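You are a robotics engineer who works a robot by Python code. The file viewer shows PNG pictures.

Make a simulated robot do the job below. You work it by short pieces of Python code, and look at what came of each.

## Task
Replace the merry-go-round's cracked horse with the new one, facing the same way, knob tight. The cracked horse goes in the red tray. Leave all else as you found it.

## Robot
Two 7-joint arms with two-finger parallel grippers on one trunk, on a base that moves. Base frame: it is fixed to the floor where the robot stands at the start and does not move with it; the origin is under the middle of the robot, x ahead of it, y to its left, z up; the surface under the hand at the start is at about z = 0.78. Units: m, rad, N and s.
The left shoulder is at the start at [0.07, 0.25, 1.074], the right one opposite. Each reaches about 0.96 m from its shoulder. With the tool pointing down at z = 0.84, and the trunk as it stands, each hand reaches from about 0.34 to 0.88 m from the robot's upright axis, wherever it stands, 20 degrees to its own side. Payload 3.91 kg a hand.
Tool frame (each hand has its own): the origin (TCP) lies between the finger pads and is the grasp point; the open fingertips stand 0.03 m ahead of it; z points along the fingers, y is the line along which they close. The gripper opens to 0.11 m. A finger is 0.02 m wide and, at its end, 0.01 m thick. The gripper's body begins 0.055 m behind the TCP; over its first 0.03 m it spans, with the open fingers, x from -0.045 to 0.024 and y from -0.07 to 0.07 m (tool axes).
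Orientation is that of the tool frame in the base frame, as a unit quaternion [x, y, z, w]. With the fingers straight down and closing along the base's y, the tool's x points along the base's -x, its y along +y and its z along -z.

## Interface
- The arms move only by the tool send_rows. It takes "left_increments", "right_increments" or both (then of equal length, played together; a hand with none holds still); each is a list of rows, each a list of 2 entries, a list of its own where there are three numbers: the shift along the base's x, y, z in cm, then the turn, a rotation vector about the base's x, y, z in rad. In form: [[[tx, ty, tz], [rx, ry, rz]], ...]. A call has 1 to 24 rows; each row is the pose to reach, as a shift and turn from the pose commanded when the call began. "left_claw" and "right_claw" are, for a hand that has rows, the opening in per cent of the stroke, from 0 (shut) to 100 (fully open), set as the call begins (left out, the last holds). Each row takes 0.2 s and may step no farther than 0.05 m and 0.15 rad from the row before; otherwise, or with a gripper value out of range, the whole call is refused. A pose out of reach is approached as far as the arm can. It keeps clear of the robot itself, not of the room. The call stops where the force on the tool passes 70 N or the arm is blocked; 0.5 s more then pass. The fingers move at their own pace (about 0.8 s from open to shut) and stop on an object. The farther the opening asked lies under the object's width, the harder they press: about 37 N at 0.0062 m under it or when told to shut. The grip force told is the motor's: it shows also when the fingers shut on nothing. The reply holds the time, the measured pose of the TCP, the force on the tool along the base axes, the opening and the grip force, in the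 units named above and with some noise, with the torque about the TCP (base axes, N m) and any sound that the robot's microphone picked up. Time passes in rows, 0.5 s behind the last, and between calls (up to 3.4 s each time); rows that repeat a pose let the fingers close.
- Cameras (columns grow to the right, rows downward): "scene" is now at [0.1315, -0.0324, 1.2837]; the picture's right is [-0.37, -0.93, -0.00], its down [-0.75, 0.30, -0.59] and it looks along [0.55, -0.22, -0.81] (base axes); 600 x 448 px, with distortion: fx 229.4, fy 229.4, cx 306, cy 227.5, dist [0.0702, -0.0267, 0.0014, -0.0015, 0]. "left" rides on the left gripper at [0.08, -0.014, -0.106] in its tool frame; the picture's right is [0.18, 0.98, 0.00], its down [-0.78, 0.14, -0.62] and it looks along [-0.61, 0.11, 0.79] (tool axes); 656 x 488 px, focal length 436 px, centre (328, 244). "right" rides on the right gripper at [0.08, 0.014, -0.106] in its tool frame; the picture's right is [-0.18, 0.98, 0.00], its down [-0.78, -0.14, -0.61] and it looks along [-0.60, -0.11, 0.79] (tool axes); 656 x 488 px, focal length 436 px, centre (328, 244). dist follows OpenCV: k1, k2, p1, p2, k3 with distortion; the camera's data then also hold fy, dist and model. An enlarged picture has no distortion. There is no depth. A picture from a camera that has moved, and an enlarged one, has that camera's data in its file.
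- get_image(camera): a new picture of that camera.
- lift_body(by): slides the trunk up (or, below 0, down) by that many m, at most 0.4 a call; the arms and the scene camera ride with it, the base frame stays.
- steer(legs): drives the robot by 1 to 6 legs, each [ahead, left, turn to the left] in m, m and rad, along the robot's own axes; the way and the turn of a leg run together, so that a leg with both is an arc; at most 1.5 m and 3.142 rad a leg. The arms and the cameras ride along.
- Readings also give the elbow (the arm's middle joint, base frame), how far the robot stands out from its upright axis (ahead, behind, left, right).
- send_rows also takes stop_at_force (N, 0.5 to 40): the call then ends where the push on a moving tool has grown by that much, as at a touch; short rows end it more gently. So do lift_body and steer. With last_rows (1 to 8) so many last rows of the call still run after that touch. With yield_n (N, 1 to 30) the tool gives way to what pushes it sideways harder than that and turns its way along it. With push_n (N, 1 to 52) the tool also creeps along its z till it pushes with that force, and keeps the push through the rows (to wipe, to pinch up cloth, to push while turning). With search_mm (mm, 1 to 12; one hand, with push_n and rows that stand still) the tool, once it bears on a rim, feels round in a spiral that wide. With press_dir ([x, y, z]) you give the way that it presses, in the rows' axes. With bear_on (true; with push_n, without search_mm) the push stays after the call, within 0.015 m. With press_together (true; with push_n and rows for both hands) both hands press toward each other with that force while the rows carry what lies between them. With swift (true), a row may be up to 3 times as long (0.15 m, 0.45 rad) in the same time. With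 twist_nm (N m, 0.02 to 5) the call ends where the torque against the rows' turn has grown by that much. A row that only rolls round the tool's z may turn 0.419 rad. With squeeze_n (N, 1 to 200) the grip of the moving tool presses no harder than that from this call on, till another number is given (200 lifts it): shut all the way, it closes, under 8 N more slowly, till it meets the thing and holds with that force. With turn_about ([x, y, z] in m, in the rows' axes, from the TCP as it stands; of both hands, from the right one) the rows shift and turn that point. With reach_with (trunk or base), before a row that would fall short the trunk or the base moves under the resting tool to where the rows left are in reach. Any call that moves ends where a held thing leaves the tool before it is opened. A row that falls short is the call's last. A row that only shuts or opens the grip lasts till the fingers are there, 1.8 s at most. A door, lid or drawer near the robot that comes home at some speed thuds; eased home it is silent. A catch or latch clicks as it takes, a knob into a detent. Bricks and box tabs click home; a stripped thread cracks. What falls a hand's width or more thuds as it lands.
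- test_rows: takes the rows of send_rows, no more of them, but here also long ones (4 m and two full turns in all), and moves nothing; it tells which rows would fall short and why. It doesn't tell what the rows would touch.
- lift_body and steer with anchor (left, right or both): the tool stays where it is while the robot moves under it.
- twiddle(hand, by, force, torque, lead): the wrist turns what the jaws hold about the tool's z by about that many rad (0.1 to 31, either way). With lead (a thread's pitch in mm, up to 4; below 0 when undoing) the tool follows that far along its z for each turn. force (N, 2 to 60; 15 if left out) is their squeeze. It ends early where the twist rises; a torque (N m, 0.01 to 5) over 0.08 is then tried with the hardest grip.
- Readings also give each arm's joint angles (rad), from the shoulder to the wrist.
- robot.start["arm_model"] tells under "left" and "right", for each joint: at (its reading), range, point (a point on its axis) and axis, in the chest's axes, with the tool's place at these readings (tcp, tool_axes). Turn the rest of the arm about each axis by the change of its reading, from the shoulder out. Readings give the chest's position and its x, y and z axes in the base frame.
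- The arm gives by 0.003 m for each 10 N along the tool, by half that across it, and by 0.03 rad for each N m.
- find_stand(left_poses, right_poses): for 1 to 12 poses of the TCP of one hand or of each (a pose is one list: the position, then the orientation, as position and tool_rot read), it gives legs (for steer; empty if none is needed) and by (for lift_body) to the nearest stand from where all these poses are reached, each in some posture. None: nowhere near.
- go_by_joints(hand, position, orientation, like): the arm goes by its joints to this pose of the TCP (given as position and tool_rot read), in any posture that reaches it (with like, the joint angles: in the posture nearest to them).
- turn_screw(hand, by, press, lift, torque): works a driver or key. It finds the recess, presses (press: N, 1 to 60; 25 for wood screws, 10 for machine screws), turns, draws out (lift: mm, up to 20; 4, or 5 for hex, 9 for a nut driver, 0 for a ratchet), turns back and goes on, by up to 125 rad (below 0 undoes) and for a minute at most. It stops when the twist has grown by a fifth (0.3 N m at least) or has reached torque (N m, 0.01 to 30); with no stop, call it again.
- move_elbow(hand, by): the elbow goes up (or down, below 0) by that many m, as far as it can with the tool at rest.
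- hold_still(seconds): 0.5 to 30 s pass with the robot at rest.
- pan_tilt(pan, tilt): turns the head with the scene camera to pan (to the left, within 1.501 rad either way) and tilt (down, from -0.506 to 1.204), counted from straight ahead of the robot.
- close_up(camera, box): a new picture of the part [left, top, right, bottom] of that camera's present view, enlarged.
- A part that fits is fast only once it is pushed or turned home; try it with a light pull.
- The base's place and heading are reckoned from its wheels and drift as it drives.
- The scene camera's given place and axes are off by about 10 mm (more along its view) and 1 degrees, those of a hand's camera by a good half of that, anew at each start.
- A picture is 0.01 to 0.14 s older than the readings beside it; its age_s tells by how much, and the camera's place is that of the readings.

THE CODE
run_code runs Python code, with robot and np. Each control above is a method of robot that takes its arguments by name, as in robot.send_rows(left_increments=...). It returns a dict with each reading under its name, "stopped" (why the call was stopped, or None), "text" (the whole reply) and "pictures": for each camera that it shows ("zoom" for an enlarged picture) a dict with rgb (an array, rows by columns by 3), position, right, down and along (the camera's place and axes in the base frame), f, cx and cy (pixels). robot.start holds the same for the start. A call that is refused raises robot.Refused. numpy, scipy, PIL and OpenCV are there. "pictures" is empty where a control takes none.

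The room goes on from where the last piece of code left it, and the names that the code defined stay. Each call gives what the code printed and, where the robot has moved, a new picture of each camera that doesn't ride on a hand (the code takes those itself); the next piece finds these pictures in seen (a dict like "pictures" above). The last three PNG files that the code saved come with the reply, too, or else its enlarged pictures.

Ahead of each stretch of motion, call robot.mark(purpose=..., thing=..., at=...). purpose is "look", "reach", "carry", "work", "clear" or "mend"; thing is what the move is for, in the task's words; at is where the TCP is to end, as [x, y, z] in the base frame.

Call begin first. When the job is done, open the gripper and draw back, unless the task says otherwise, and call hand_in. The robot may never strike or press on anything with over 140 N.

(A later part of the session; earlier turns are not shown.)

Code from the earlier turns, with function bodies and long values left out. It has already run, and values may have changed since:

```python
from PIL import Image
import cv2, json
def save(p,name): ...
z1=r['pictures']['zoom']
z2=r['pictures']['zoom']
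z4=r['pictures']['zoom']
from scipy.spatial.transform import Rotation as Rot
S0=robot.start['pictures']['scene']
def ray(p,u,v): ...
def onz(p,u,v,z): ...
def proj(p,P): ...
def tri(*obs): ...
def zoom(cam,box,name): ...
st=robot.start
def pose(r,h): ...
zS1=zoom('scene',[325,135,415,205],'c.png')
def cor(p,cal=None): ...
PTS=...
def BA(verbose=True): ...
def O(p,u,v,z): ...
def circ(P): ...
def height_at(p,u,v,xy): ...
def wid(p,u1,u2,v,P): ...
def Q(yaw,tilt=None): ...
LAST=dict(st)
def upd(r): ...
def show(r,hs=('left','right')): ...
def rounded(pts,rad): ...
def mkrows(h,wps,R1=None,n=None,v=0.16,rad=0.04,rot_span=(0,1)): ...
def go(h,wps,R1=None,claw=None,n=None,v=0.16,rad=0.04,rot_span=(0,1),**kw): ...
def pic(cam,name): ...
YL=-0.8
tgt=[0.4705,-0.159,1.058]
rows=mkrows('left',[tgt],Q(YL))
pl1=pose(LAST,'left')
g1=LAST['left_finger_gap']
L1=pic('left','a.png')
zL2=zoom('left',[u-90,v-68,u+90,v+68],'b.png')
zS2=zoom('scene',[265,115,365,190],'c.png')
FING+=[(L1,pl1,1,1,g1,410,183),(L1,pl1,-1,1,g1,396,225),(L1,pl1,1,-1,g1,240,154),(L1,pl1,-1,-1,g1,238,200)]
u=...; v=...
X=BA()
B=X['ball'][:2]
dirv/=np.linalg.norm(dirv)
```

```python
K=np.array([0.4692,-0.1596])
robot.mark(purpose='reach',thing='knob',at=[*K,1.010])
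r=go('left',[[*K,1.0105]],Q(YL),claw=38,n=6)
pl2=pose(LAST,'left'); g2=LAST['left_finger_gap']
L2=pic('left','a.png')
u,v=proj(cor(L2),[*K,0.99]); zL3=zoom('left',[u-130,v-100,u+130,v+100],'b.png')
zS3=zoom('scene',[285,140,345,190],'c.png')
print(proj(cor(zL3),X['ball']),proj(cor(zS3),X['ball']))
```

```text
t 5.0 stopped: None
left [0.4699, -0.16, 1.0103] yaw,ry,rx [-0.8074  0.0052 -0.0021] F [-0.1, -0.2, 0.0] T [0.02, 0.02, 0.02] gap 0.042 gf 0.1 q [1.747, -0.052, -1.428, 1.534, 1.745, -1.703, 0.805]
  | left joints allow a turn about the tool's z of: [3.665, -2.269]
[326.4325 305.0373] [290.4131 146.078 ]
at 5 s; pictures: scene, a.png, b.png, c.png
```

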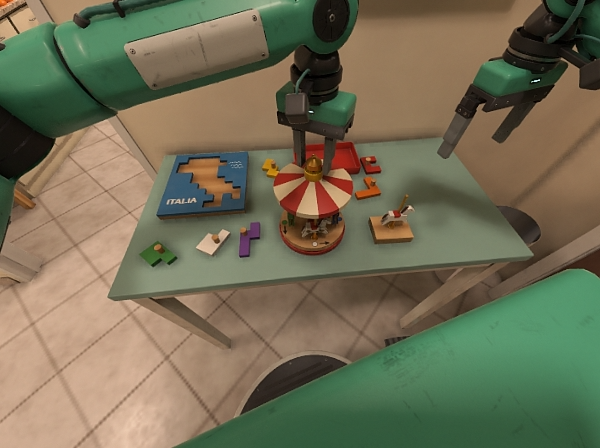

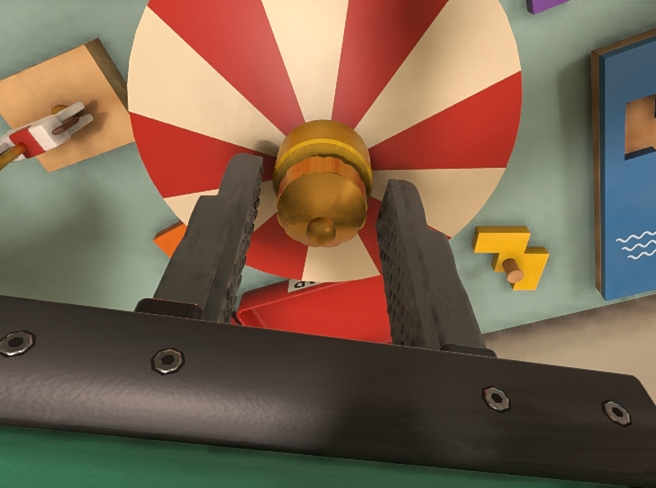

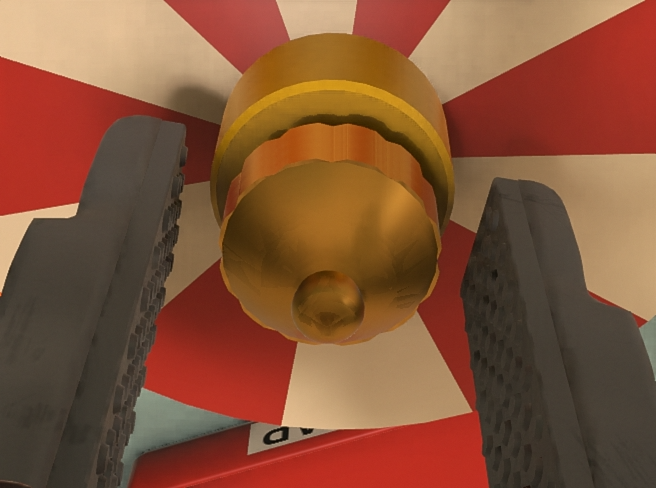

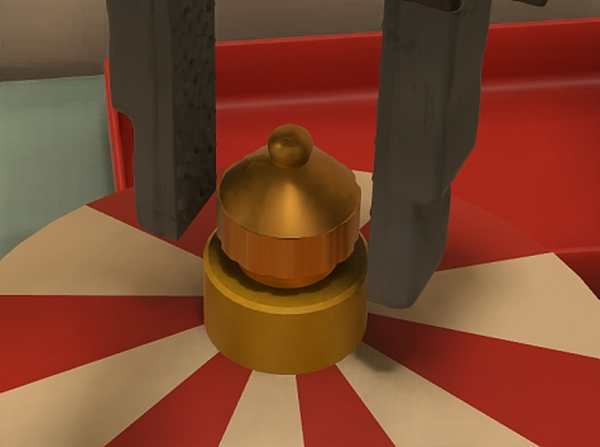

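```python
robot.mark(purpose='work',thing='knob',at=[*K,1.010])
rows=[[[0,0,0],[0,0,0]]]*2+[[[0,0,0],[0,0,a]] for a in (0.04,0.12,0.22,0.32,0.40)]
r=upd(robot.send_rows(left_increments=rows,left_claw=0)); show(r,('left',))
L3=pic('left','a.png')
zS4=zoom('scene',[260,135,370,265],'c.png')
```

```text
t 7.0 stopped: None
left [0.4682, -0.1605, 1.0095] yaw,ry,rx [-0.4026  0.0004 -0.002 ] F [-2.1, 0.3, -0.6] T [0.04, 0.08, -0.02] gap 0.028 gf 37.4 q [1.759, -0.051, -1.44, 1.539, 1.752, -1.689, 1.211]
  | left joints allow a turn about the tool's z of: [4.189, -2.269]
at 7 s; pictures: scene, a.png, c.png
```

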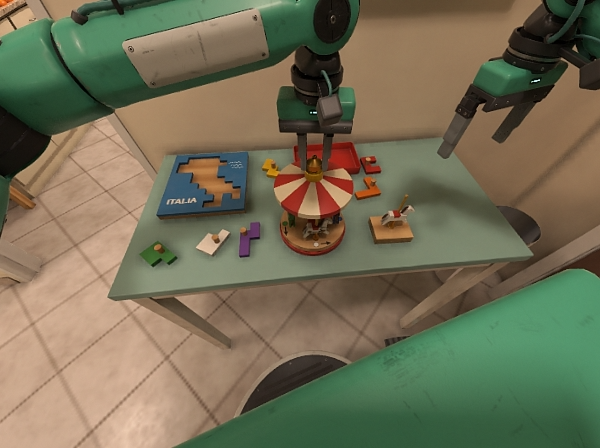

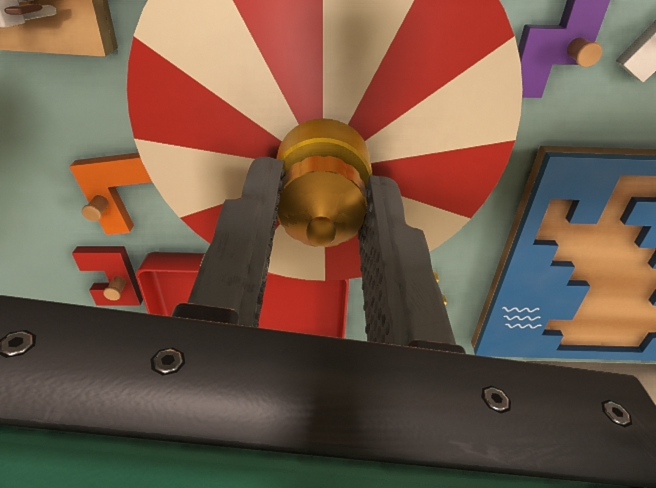

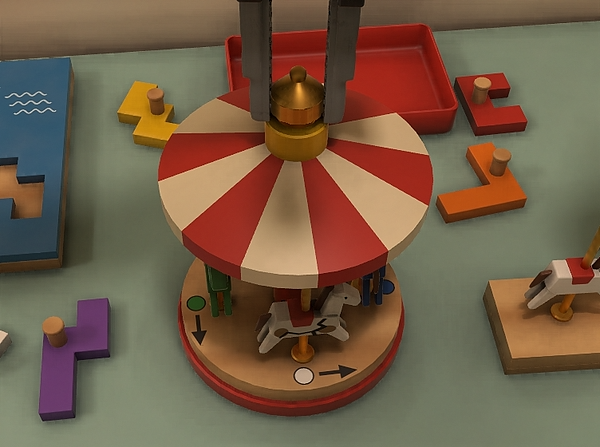

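```python
robot.mark(purpose='work',thing='knob',at=[*K,1.012])
r=upd(robot.twiddle(hand='left',by=-6.3,force=15,lead=-2.0)); show(r,('left',))
print([k for k in r if k not in st])
L4=pic('left','a.png')
zS5=zoom('scene',[285,140,345,190],'b.png')
zS6=zoom('scene',[260,135,370,265],'c.png')
```

```text
t 27.7 stopped: None
left [0.4669, -0.161, 1.0113] yaw,ry,rx [-0.3763 -0.0043  0.0012] F [-0.5, -0.8, 0.4] T [-0.01, -0.03, -0.01] gap 0.0442 gf 0.1 q [1.794, -0.051, -1.471, 1.539, 1.785, -1.662, 1.234]
  | fingers rolled: -6.301
  | strokes: 4
['left_mean force', 'right_mean force', 'fingers rolled', 'strokes']
at 28 s; pictures: scene, a.png, b.png, c.png
```

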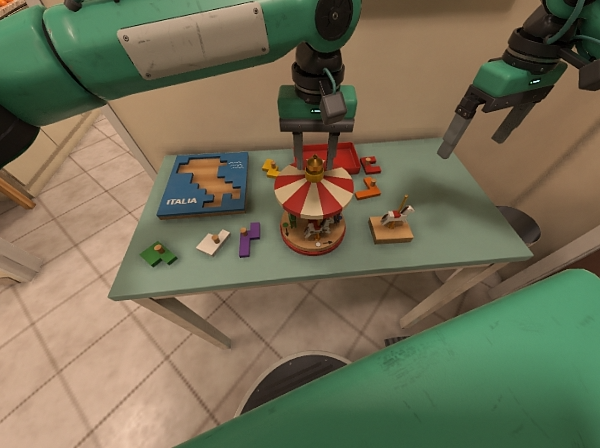

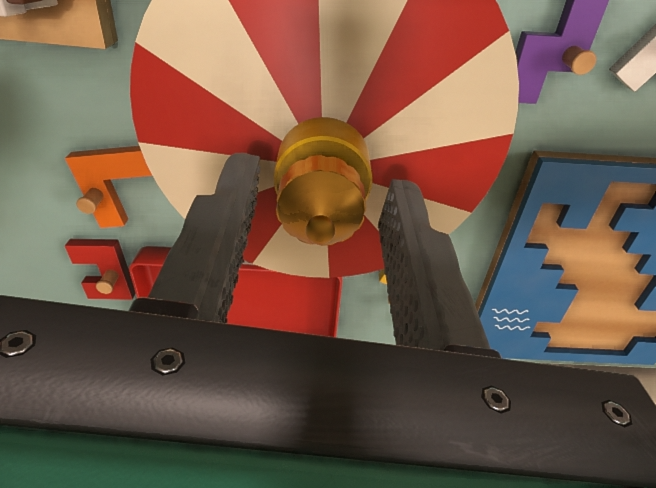

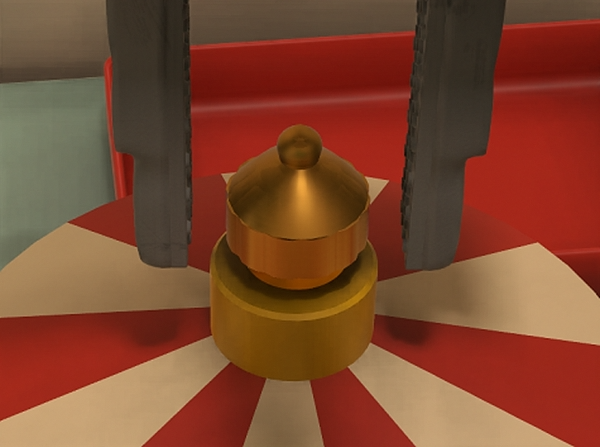

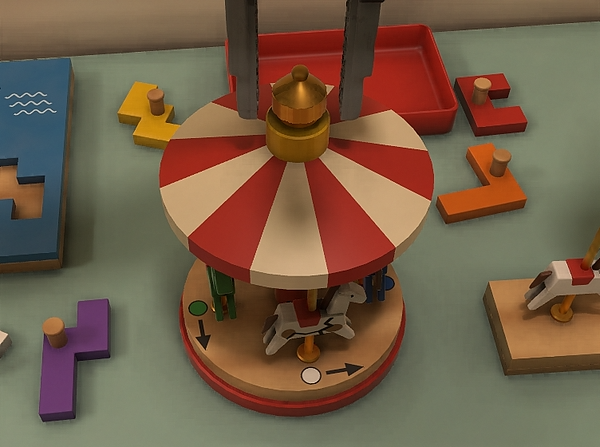

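```python
robot.mark(purpose='work',thing='knob',at=[0.467,-0.161,1.015])
r=upd(robot.twiddle(hand='left',by=-12.6,force=10,lead=-1.5)); show(r,('left',))
L5=pic('left','a.png')
zS7=zoom('scene',[285,140,345,190],'b.png')
zS8=zoom('scene',[260,135,370,265],'c.png')
```

```text
t 63.9 stopped: None
left [0.467, -0.1615, 1.0172] yaw,ry,rx [-0.3457 -0.003   0.0056] F [0.3, 0.8, 0.6] T [0.01, 0.0, -0.01] gap 0.0443 gf 0.1 q [1.82, -0.052, -1.487, 1.532, 1.812, -1.651, 1.26]
  | fingers rolled: -12.601
  | strokes: 6
at 64 s; pictures: scene, a.png, b.png, c.png
```

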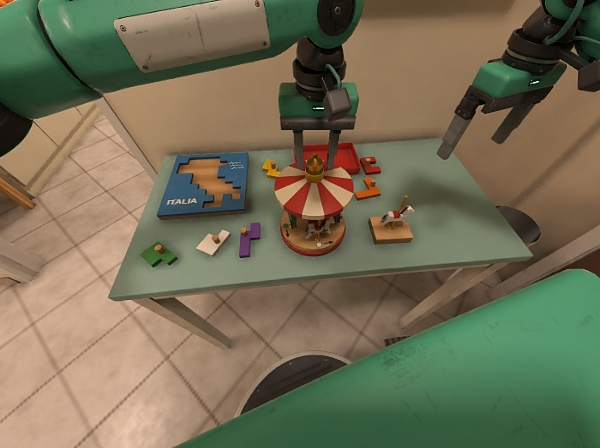

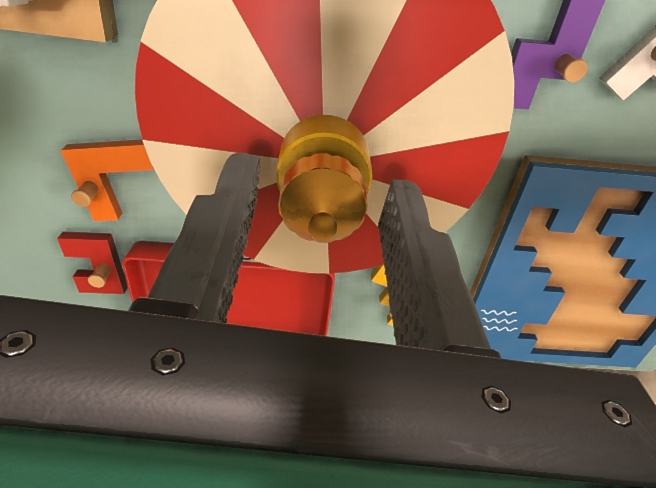

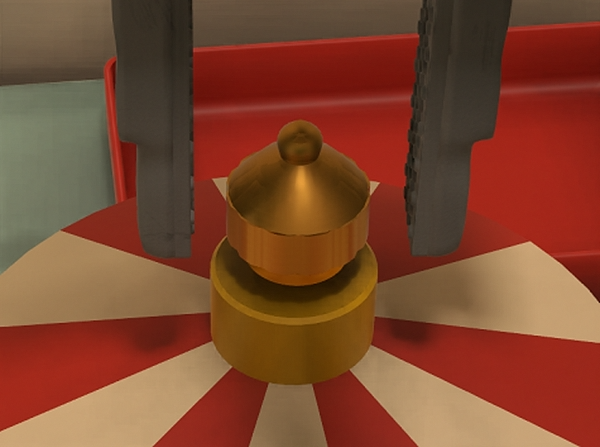

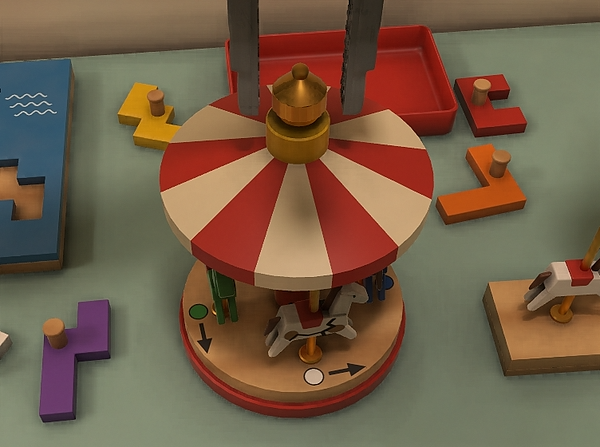

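```python
zL5=zoom('left',[250,110,400,260],'a.png')
print(tri((cor(zL3),328,305),(cor(zS3),290,146)), pl2[0])
print(tri((cor(L4),321,228),(cor(zS5),299,147)))
print(tri((cor(L5),324,225.5),(cor(zS7),299,142.5)))
print(LAST['chest position'],LAST['robot x, y, heading'])
```

```text
(array([ 0.4692, -0.1593,  1.0045]), [0.0, 0.0]) [ 0.4699 -0.16    1.0103]
(array([ 0.4642, -0.16  ,  1.0081]), [0.0007, 0.0007])
(array([ 0.4663, -0.1604,  1.0089]), [0.0002, 0.0002])
[0.0035, -0.0028, 1.0761] [-0.0004, 0.0004, -0.002]
at 64 s; pictures: a.png
```

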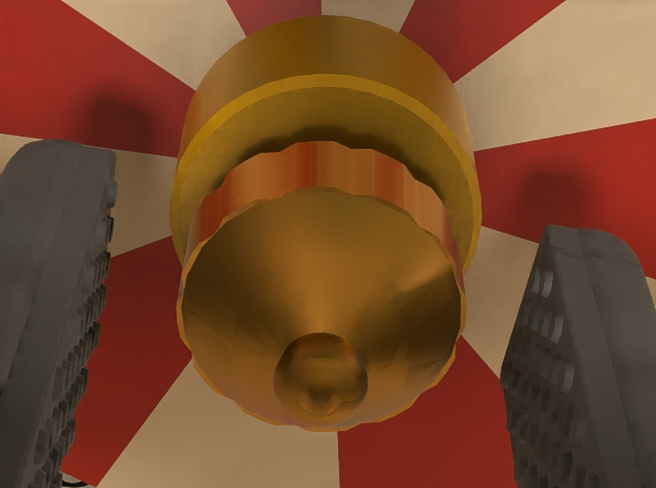

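```python
robot.mark(purpose='work',thing='knob',at=[0.4663,-0.1604,1.018])
r=go('left',[[0.4663,-0.1606,1.0135]],None,n=2)
r=upd(robot.twiddle(hand='left',by=-19,force=10,lead=-1.0)); show(r,('left',))
L6=pic('left','a.png')
zS9=zoom('scene',[285,135,345,185],'b.png')
zS10=zoom('scene',[260,135,370,265],'c.png')
```

```text
t 64.5 stopped: None
left [0.4663, -0.1609, 1.0137] yaw,ry,rx [-0.3438 -0.0033  0.0075] F [-1.0, 0.8, 0.4] T [-0.02, 0.01, 0.02] gap 0.0443 gf 0.1 q [1.815, -0.051, -1.491, 1.539, 1.808, -1.648, 1.264]
  | left joints allow a turn about the tool's z of: [4.189, -2.094]
t 124.2 stopped: None
left [0.4665, -0.1621, 1.0179] yaw,ry,rx [-0.2263 -0.0214  0.0116] F [0.2, -0.1, 0.7] T [0.02, -0.01, 0.0] gap 0.0444 gf 0.0 q [1.714, -0.068, -1.374, 1.539, 1.686, -1.77, 1.405]
  | fingers rolled: -19.007
  | strokes: 8
at 124 s; pictures: scene, a.png, b.png, c.png
```

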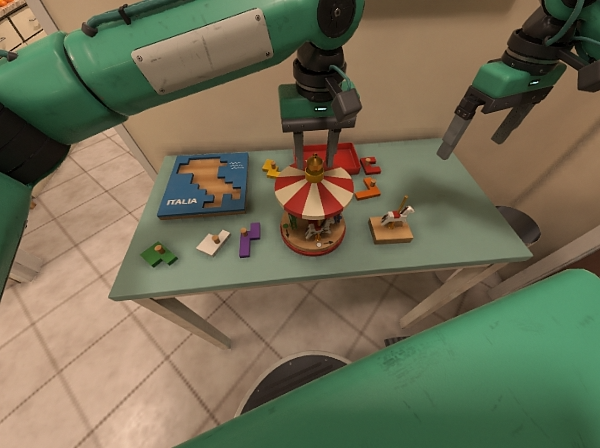

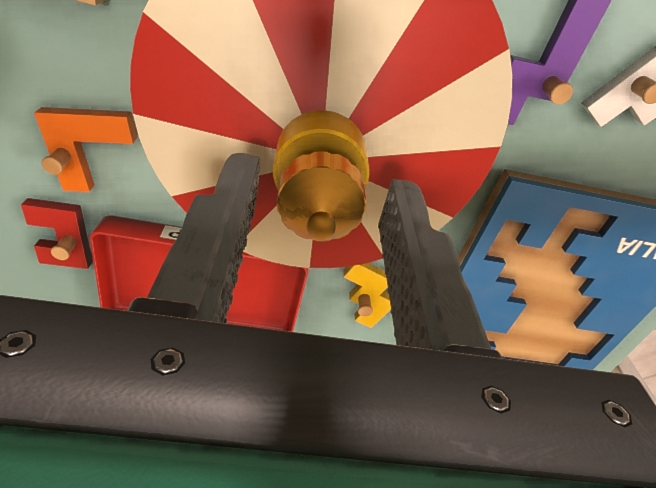

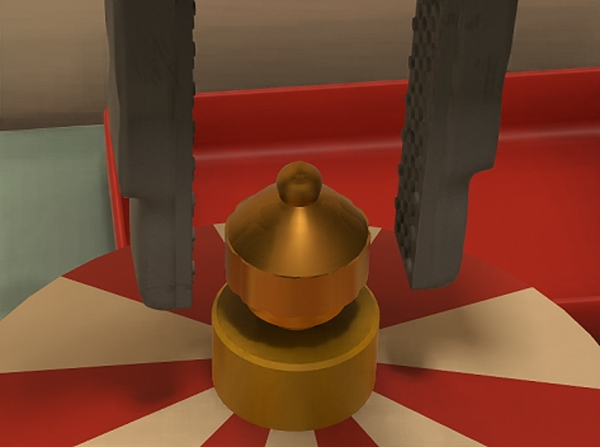

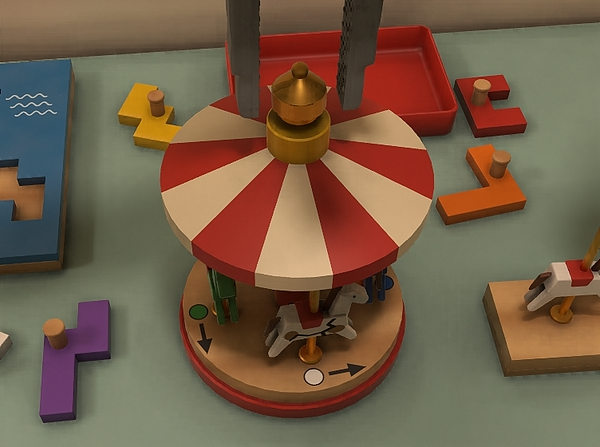

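```python
print(r['text'])
zS11=zoom('scene',[298,152,330,184],'a.png')
zL6=zoom('left',[250,105,400,255],'b.png')
print(tri((cor(L6),321.5,224),(cor(zS9),299,183.5)))
im=np.concatenate([zS3['rgb'][110:390,190:400],zS5['rgb'][116:396,198:408],zS7['rgb'][119:399,198:408],zS9['rgb'][166:446,200:410]],1)
Image.fromarray(cv2.resize(im,None,fx=1.8,fy=1.8,interpolation=cv2.INTER_CUBIC)).save('c.png')
print([p['f'] for p in (zS3,zS5,zS7,zS9)])
```

```text
time: 124.2
left_position: [0.4665, -0.1621, 1.0179]
left_tool_rot: [0.113, 0.994, 0.007, 0.01]
left_force: [0.2, -0.1, 0.7]
left_mean force: [-0.25, -1.02, 0.23]
left_torque: [0.02, -0.01, 0.0]
left_finger_gap: 0.0444
left_gripper_force: 0.0
left_joint angles: [1.714, -0.068, -1.374, 1.539, 1.686, -1.77, 1.405]
left_elbow: [0.462, 0.2016, 1.1358]
right_position: [0.3844, -0.4307, 1.0365]
right_tool_rot: [0.0, 1.0, 0.001, -0.001]
right_force: [0.2, 0.4, 0.0]
right_mean force: [-0.58, -0.01, 0.22]
right_torque: [-0.01, 0.01, -0.01]
right_finger_gap: 0.1098
right_gripper_force: 0.1
right_joint angles: [1.173, 1.461, -0.668, 2.187, -1.299, 2.004, -2.375]
right_elbow: [0.1306, -0.6463, 1.0676]
trunk travel left (down, up): [-0.511, 0.429]
robot x, y, heading: [-0.0004, 0.0004, -0.002]
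stands out: [0.532, 0.29, 0.311, 0.726]
chest position: [0.0036, -0.0028, 1.0765]
chest axes: [[1.0, 0.0001, -0.0032], [-0.0001, 1.0, 0.0023], [0.0032, -0.0023, 1.0]]
head pan, tilt: [-0.375, 0.932]
fingers rolled: -19.007
strokes: 8
(array([ 0.463 , -0.1588,  1.0129]), [0.0, 0.0])
[2071.7, 2071.7, 2071.7, 2078.7]
at 124 s; pictures: a.png, b.png, c.png
```

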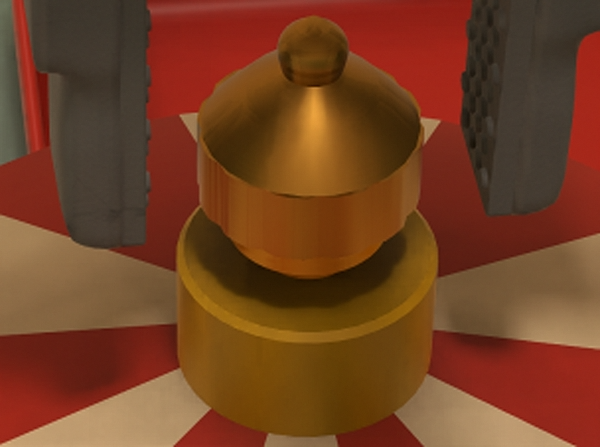

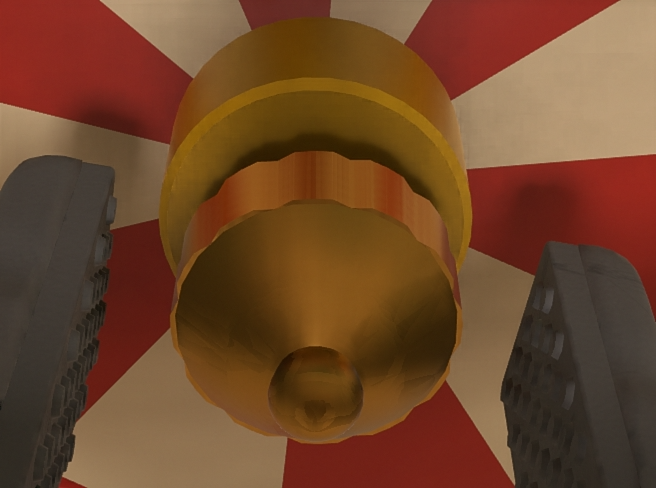

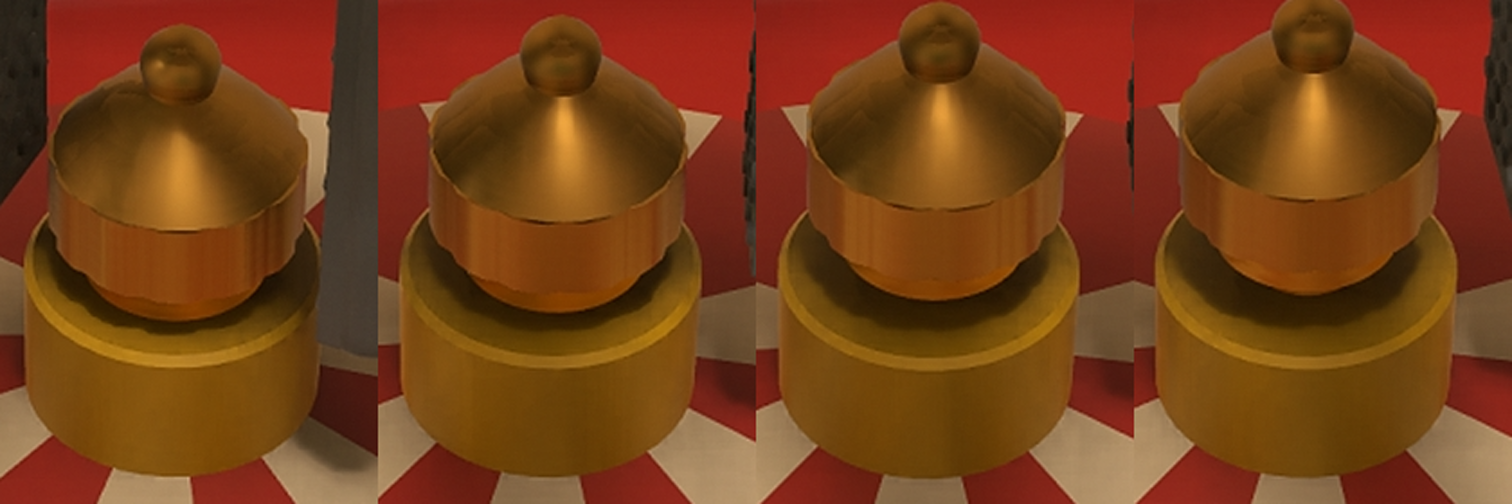

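```python
print(O(L6,321.5,224,1.010),O(zS9,299,183.5,1.010))
robot.mark(purpose='work',thing='knob',at=[0.4648,-0.1598,1.018])
r=go('left',[[0.4648,-0.1598,1.0160]],Q(-0.35),n=2)
L7=pic('left','a.png')
r=upd(robot.twiddle(hand='left',by=-6.3,force=20,lead=-1.0)); show(r,('left',))
L8=pic('left','b.png')
zS12=zoom('scene',[285,135,345,185],'c.png')
```

```text
[ 0.4651 -0.1589  1.01  ] [ 0.4666 -0.1603  1.01  ]
t 125.0 stopped: None
left [0.4656, -0.1572, 1.0166] yaw,ry,rx [-0.3438 -0.0029 -0.0066] F [-0.3, -0.5, -0.6] T [0.0, -0.01, -0.03] gap 0.0444 gf 0.1 q [1.747, -0.047, -1.412, 1.553, 1.738, -1.716, 1.283]
  | left joints allow a turn about the tool's z of: [4.189, -1.745]
t 136.7 stopped: it has come off its thread and is still held
left [0.4668, -0.1611, 1.021] yaw,ry,rx [ 1.0517 -0.0023 -0.0079] F [-1.7, -1.4, -1.8] T [-0.04, 0.05, 0.01] gap 0.0279 gf 17.6 q [1.744, -0.056, -1.396, 1.538, 1.735, -1.73, 2.676]
  | fingers rolled: -4.538
  | strokes: 2
  | stopped: it has come off its thread and is still held
at 137 s; pictures: scene, a.png, b.png, c.png
```

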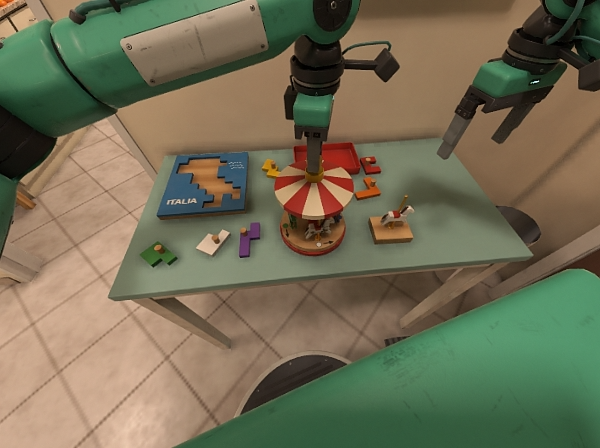

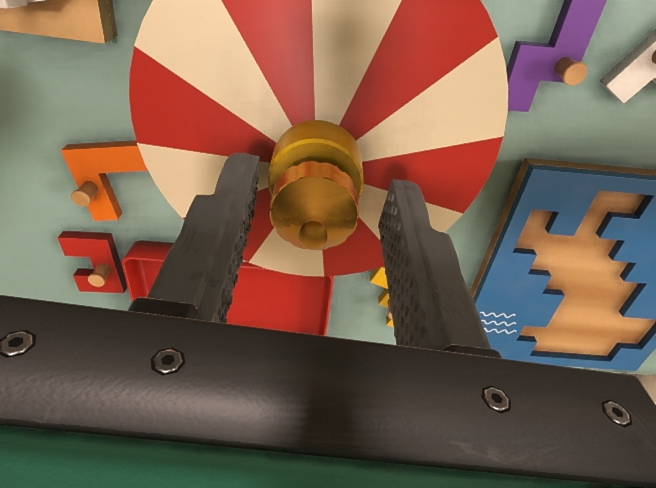

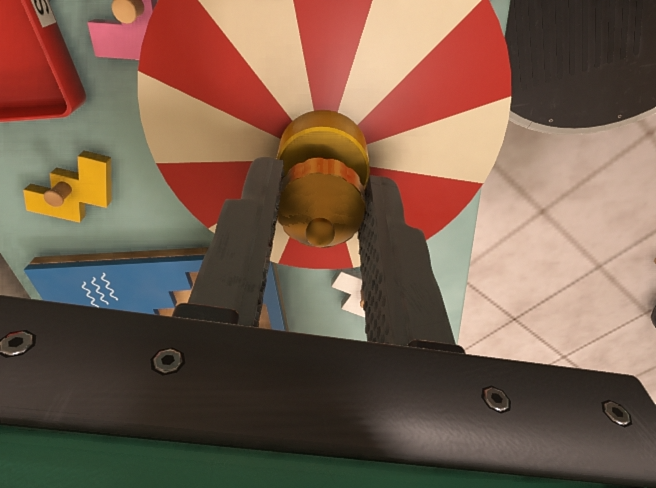

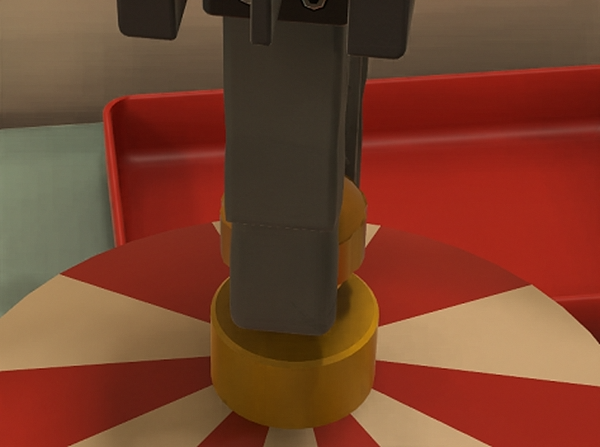

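```python
pl_off=pose(LAST,'left')
robot.mark(purpose='carry',thing='knob',at=[0.4668,-0.1611,1.066])
r=go('left',[[0.4668,-0.1611,1.066]],Q(-0.2),n=22,rot_span=(0.25,1))
L9=pic('left','a.png')
zS13=zoom('scene',[275,120,355,190],'c.png')
```

```text
t 141.5 stopped: None
left [0.4661, -0.1608, 1.0671] yaw,ry,rx [-0.1983  0.0022 -0.0018] F [0.6, 0.7, -1.1] T [0.03, 0.0, 0.05] gap 0.0275 gf 36.7 q [1.836, -0.065, -1.377, 1.482, 1.822, -1.761, 1.4]
  | left joints allow a turn about the tool's z of: [4.363, -2.094]
at 141 s; pictures: scene, a.png, c.png
```

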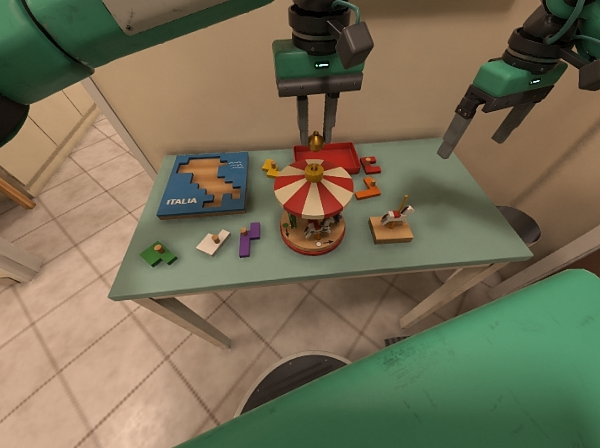

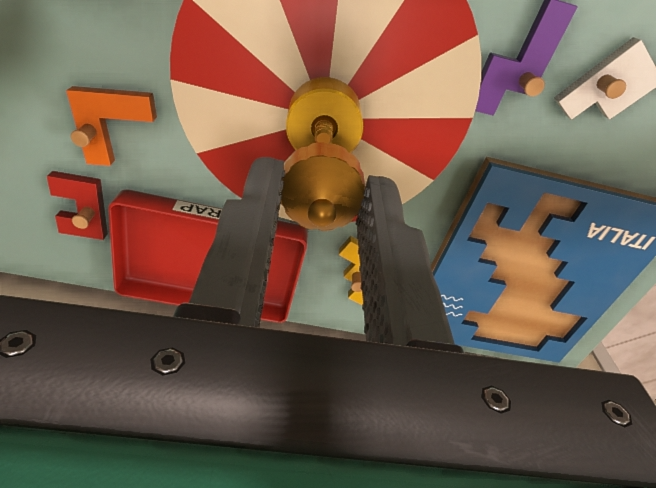

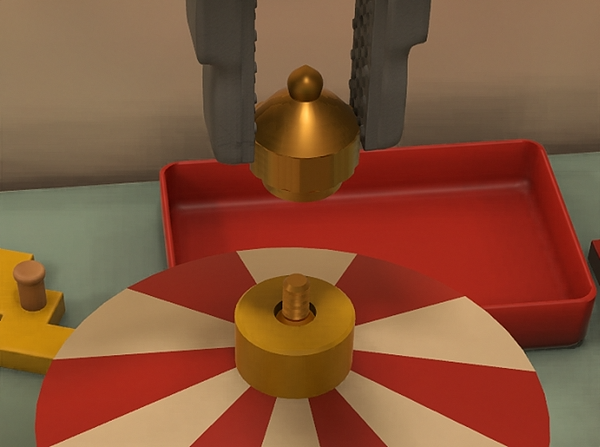

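```python
zS14=zoom('scene',[296,125,336,155],'a.png')
zL9=zoom('left',[230,70,430,240],'b.png')
zS15=zoom('scene',[260,135,370,265],'c.png')
pl9=pose(LAST,'left')
P=tri((cor(L9),322,212),(cor(zS13),305,84)); print(P,pl9[1].inv().apply(P[0]-pl9[0]))
print('stud top',tri((cor(L9),323,133),(cor(zS13),295,281)))
```

```text
(array([ 0.4631, -0.1589,  1.0546]), [0.0002, 0.0002]) [0.0033 0.0013 0.0125]
stud top (array([ 0.4642, -0.159 ,  0.9913]), [0.0005, 0.0005])
at 141 s; pictures: a.png, b.png, c.png
```

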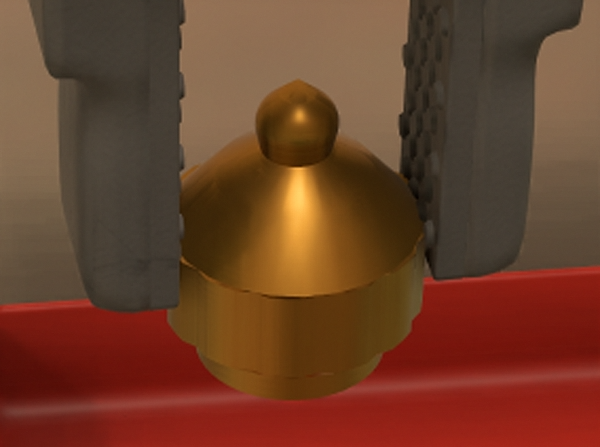

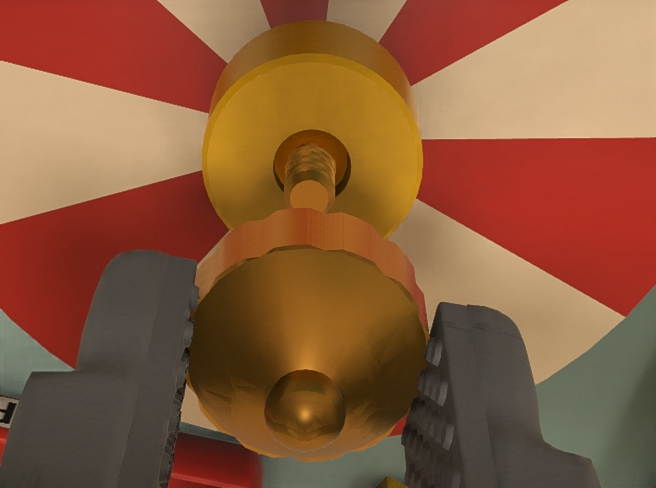

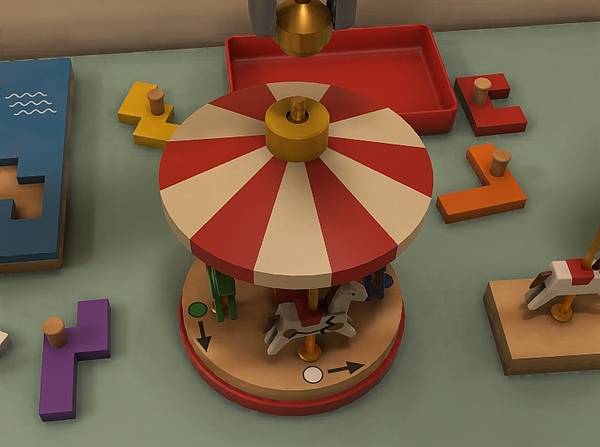

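```python
zT=zoom('scene',[120,160,340,300],'a.png')
def ortho(p,z,x0,x1,y0,y1,res=0.0007,grid=0.05):
    xs=np.arange(x1,x0,-res); ys=np.arange(y1,y0,-res)
    XX,YY=np.meshgrid(xs,ys,indexing='ij'); uv=proj(cor(p),np.stack([XX,YY,np.full_like(XX,z)],-1)).astype(np.float32)
    im=cv2.remap(p['rgb'],uv[...,0],uv[...,1],cv2.INTER_LINEAR)
    if grid:
        for x in np.arange(np.ceil(x0/grid)*grid,x1,grid):
            i=int((x1-x)/res); cv2.line(im,(0,i),(im.shape[1],i),(255,255,255),1); cv2.putText(im,'%.2f'%x,(2,i-2),0,0.4,(0,0,0),1)
        for y in np.arange(np.ceil(y0/grid)*grid,y1,grid):
            j=int((y1-y)/res); cv2.line(im,(j,0),(j,im.shape[0]),(255,255,255),1); cv2.putText(im,'%.2f'%y,(j+2,12),0,0.4,(0,0,0),1)
    return im
Image.fromarray(ortho(zT,0.78,0.33,0.75,-0.22,0.3)).save('b.png')
print('purple peg',tri((cor(L9),533,85),(cor(zS15),54,326)),'purple corner',tri((cor(L9),478,110),(cor(zS15),110,350)))
print('pink peg',O(L8,124,11,0.809))
```

```text
purple peg (array([0.5014, 0.0072, 0.8112]), [0.0004, 0.0004]) purple corner (array([ 0.5407, -0.0159,  0.7265]), [0.0147, 0.0147])
pink peg [ 0.5822 -0.2293  0.809 ]
at 141 s; pictures: a.png, b.png
```

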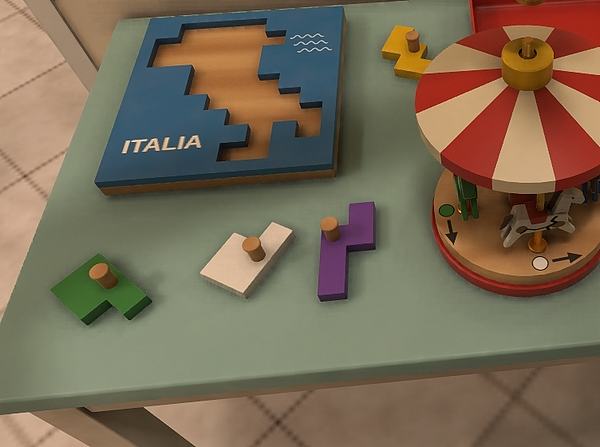

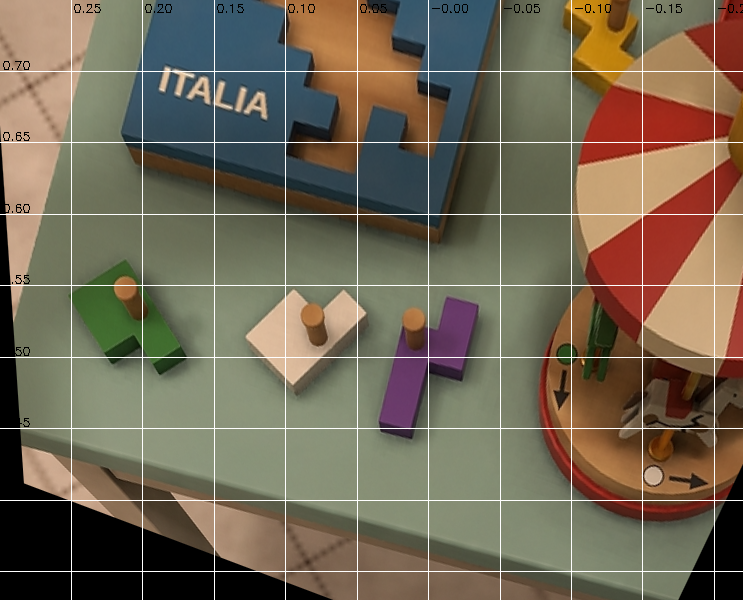

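```python
KP=np.array([0.577,0.135])
robot.mark(purpose='carry',thing='knob',at=[*KP,0.821])
r=go('left',[[0.545,0.05,1.05],[*KP,0.93],[*KP,0.830]],Q(-0.25),rad=0.1,n=22)
r=go('left',[[*KP,0.815]],Q(-0.25),n=8,stop_at_force=2.5)
L10=pic('left','a.png')
u,v=proj(cor(S0),[*KP,0.80]); zS16=zoom('scene',[u-25,v-19,u+25,v+19],'b.png')
```

```text
t 146.4 stopped: None
left [0.5758, 0.134, 0.831] yaw,ry,rx [-0.2527 -0.0022  0.0017] F [-0.5, 0.3, -0.7] T [-0.02, -0.02, 0.01] gap 0.0275 gf 36.6 q [1.492, 0.62, -1.604, 1.773, 1.485, -1.504, 0.906]
  | left joints allow a turn about the tool's z of: [3.84, -2.094]
t 148.1 stopped: stopped in row 6 (left hand): the force on the tool changed by as much as was asked; the commanded pose now lies on the row's line, as far along as the tool got
left [0.5769, 0.1357, 0.822] yaw,ry,rx [-0.2527 -0.0022  0.0017] F [-0.1, 0.8, -0.6] T [0.0, -0.02, 0.02] gap 0.0275 gf 37.3 q [1.478, 0.62, -1.607, 1.766, 1.473, -1.496, 0.901]
  | left joints allow a turn about the tool's z of: [3.84, -2.094]
  | stopped in row 6 (left hand): the force on the tool changed by as much as was asked; the commanded pose now lies on the row's line, as far along as the tool got
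at 148 s; pictures: scene, a.png, b.png
```

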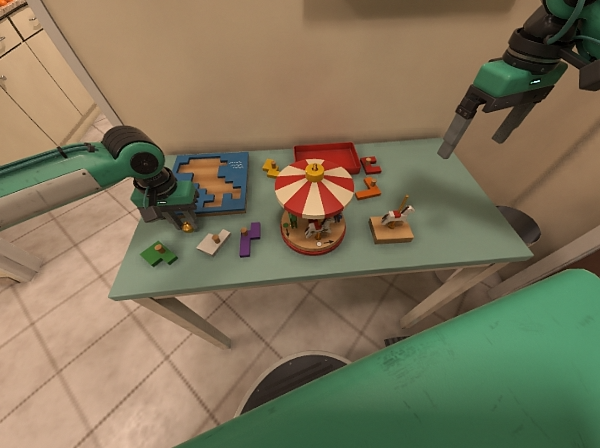

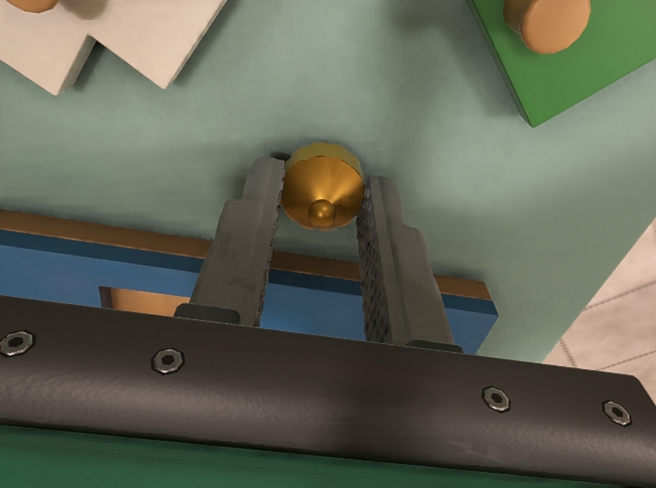

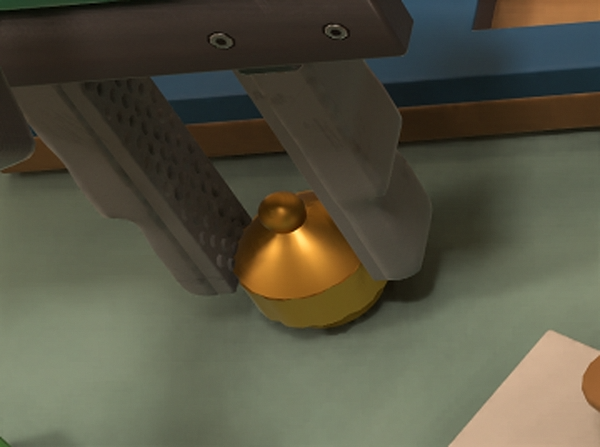

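```python
pl10=pose(LAST,'left')
robot.mark(purpose='clear',thing='knob',at=[*KP,0.822])
r=upd(robot.send_rows(left_increments=[[[0,0,0],[0,0,0]]],left_claw=46))
L11=pic('left','a.png'); pl11=pose(LAST,'left')
A=np.array([0.4660,-0.1598])
robot.mark(purpose='reach',thing='roof',at=[*A,0.991])
r=go('left',[[0.577,0.135,0.93],[0.54,0.04,1.045],[*A,1.05],[*A,1.03]],Q(-0.35),rad=[0.07,0.1,0.03],n=22)
L12=pic('left','b.png'); pl12=pose(LAST,'left')
zL12=zoom('left',[220,70,430,230],'b.png')
zS17=zoom('scene',[285,135,345,185],'c.png')
```

```text
t 153.4 stopped: None
left [0.4668, -0.159, 1.0281] yaw,ry,rx [-0.3458 -0.0016 -0.0023] F [-0.8, 1.1, -0.1] T [0.0, -0.01, -0.02] gap 0.0506 gf 0.0 q [1.798, -0.049, -1.431, 1.531, 1.789, -1.7, 1.267]
  | left joints allow a turn about the tool's z of: [4.189, -2.269]
at 153 s; pictures: scene, a.png, b.png, c.png
```

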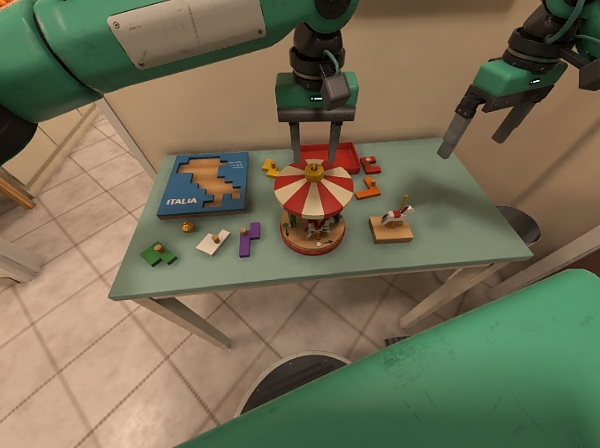

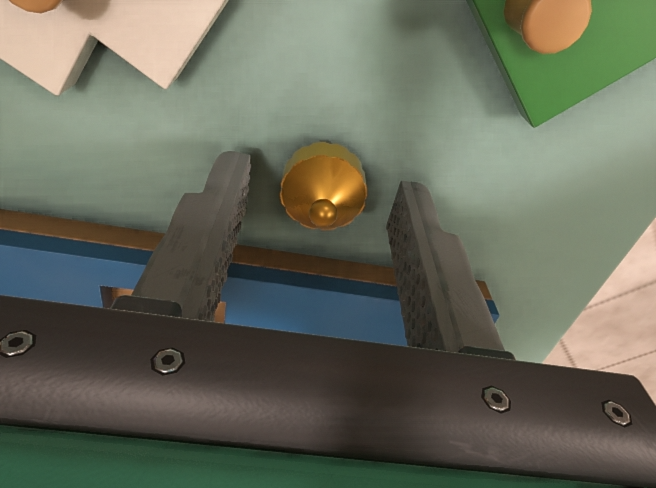

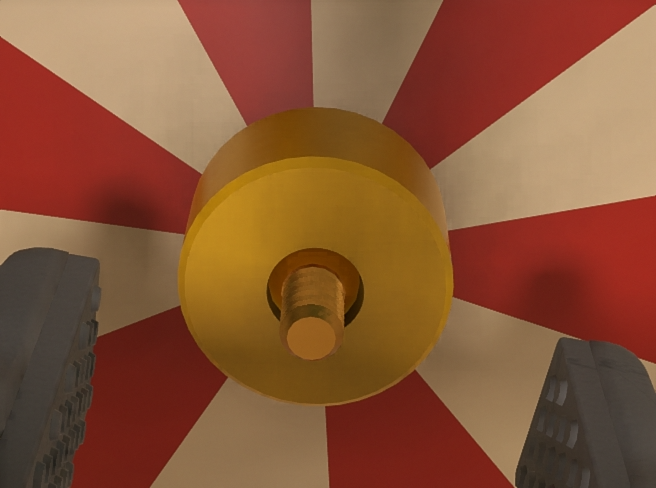

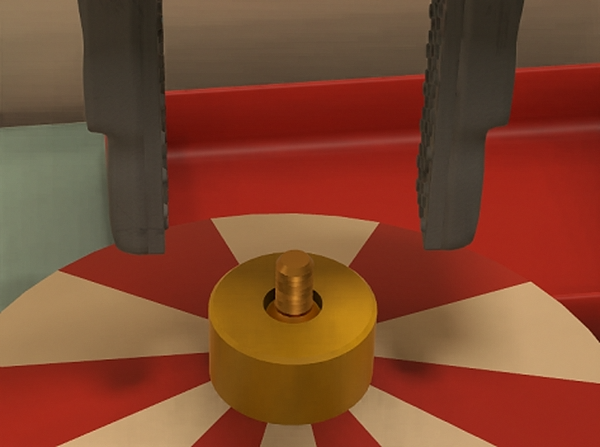

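```python
cpts=[(179,280),(215,190),(315,157),(415,195),(454,285),(415,370),(320,406),(222,372)]
for z in (0.974,0.976,0.978): print(z,circ([O(zL12,u,v,z) for u,v in cpts])[:2])
print('stud',tri((cor(zL12),311,338),(cor(zS17),294,259)), O(zL12,311,338,0.989), O(L9,323,133,0.989))
A=circ([O(zL12,u,v,0.976) for u,v in cpts])[0]
A=0.7*A+0.3*np.array([0.4660,-0.1598]); print(A)
robot.mark(purpose='reach',thing='roof',at=[*A,0.991])
r=go('left',[[*A,0.9912]],Q(-0.35),n=5,claw=42)
L13=pic('left','a.png'); pl13=pose(LAST,'left')
zL13=zoom('left',[220,90,430,250],'b.png')
zS18=zoom('scene',[285,145,345,195],'c.png')
print(proj(cor(zL13),pl13[0]+pl13[1].apply([0,0,pl13[0][2]-0.989])))
```

```text
0.974 (array([ 0.4696, -0.1604]), np.float64(0.018088890542860264))
0.976 (array([ 0.4686, -0.1602]), np.float64(0.017859134954516527))
0.978 (array([ 0.4676, -0.1599]), np.float64(0.017629379366175903))
stud (array([ 0.4693, -0.1607,  0.9874]), [0.0001, 0.0001]) [ 0.4685 -0.1604  0.989 ] [ 0.4649 -0.1594  0.989 ]
[ 0.4678 -0.1601]
t 154.9 stopped: None
left [0.4671, -0.1613, 0.9915] yaw,ry,rx [-0.3497  0.0003 -0.002 ] F [-0.4, 0.2, 0.6] T [0.04, -0.02, 0.03] gap 0.0468 gf 0.0 q [1.756, -0.047, -1.48, 1.553, 1.752, -1.651, 1.265]
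  | left joints allow a turn about the tool's z of: [4.189, -1.745]
[296.7993 446.5469]
at 155 s; pictures: scene, a.png, b.png, c.png
```

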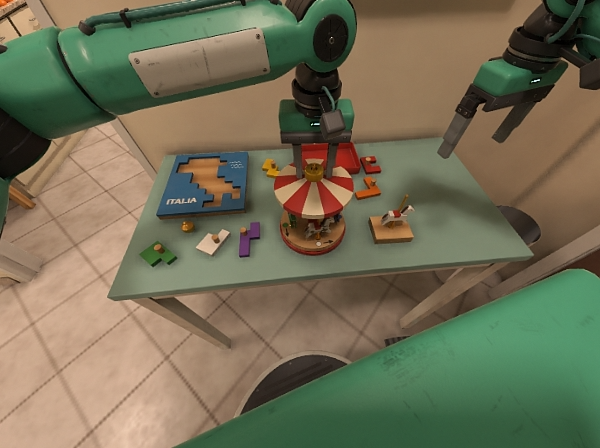

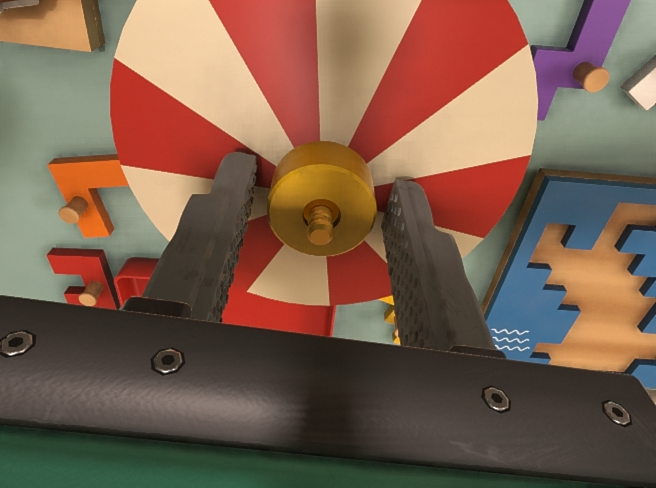

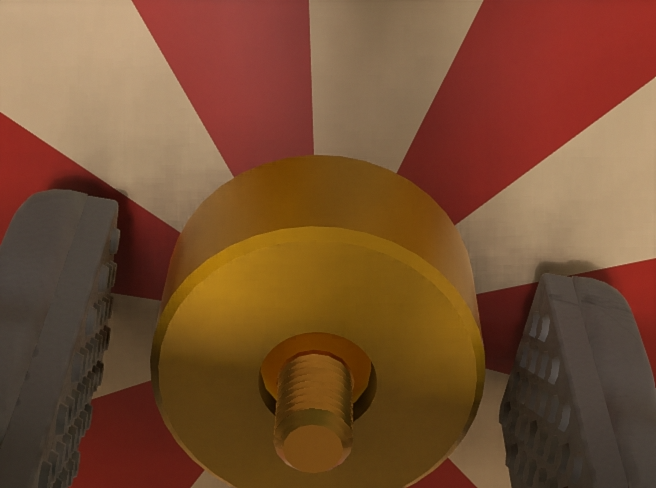

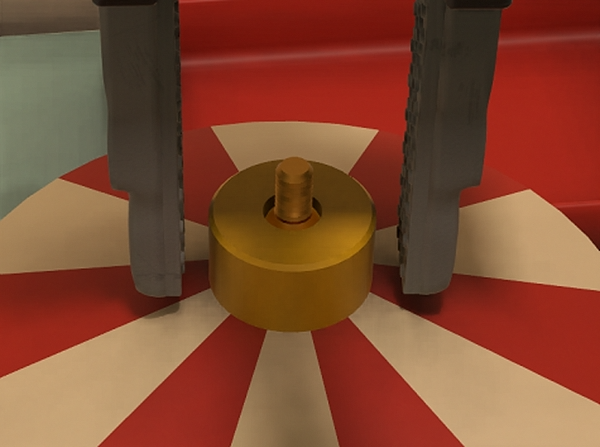

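```python
robot.mark(purpose='reach',thing='roof',at=[*A,0.991])
r=upd(robot.send_rows(left_increments=[[[0,0,0],[0,0,0]]],left_claw=0,squeeze_n=200)); show(r,('left',))
pl_roof=pose(LAST,'left'); q_roof=LAST['left_joint angles']
L14=pic('left','a.png'); zL14=zoom('left',[220,110,430,270],'b.png'); zS19=zoom('scene',[260,135,370,265],'c.png')
robot.mark(purpose='carry',thing='roof',at=[*A,1.085])
rows=[[[0,0,z],[0,0,0]] for z in (0.1,0.3,0.6,1.0,1.5,2.0,2.5,2.85,3.0)]
r=upd(robot.send_rows(left_increments=rows)); show(r,('left',))
L15=pic('left','a.png'); zS20=zoom('scene',[260,125,370,265],'c.png')
```

```text
t 155.8 stopped: None
left [0.4673, -0.1612, 0.9915] yaw,ry,rx [-0.3477  0.0036  0.0027] F [-0.6, -0.6, 0.8] T [0.0, 0.0, -0.01] gap 0.0345 gf 35.9 q [1.756, -0.047, -1.48, 1.55, 1.756, -1.655, 1.264]
  | left joints allow a turn about the tool's z of: [4.189, -1.745]
t 157.9 stopped: None
left [0.468, -0.1608, 1.0227] yaw,ry,rx [-0.3497  0.0063 -0.0009] F [-1.1, -1.3, -1.6] T [-0.08, 0.02, -0.01] gap 0.0343 gf 37.1 q [1.789, -0.051, -1.44, 1.527, 1.789, -1.693, 1.257]
  | left joints allow a turn about the tool's z of: [4.189, -2.269]
at 158 s; pictures: scene, b.png, a.png, c.png
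```

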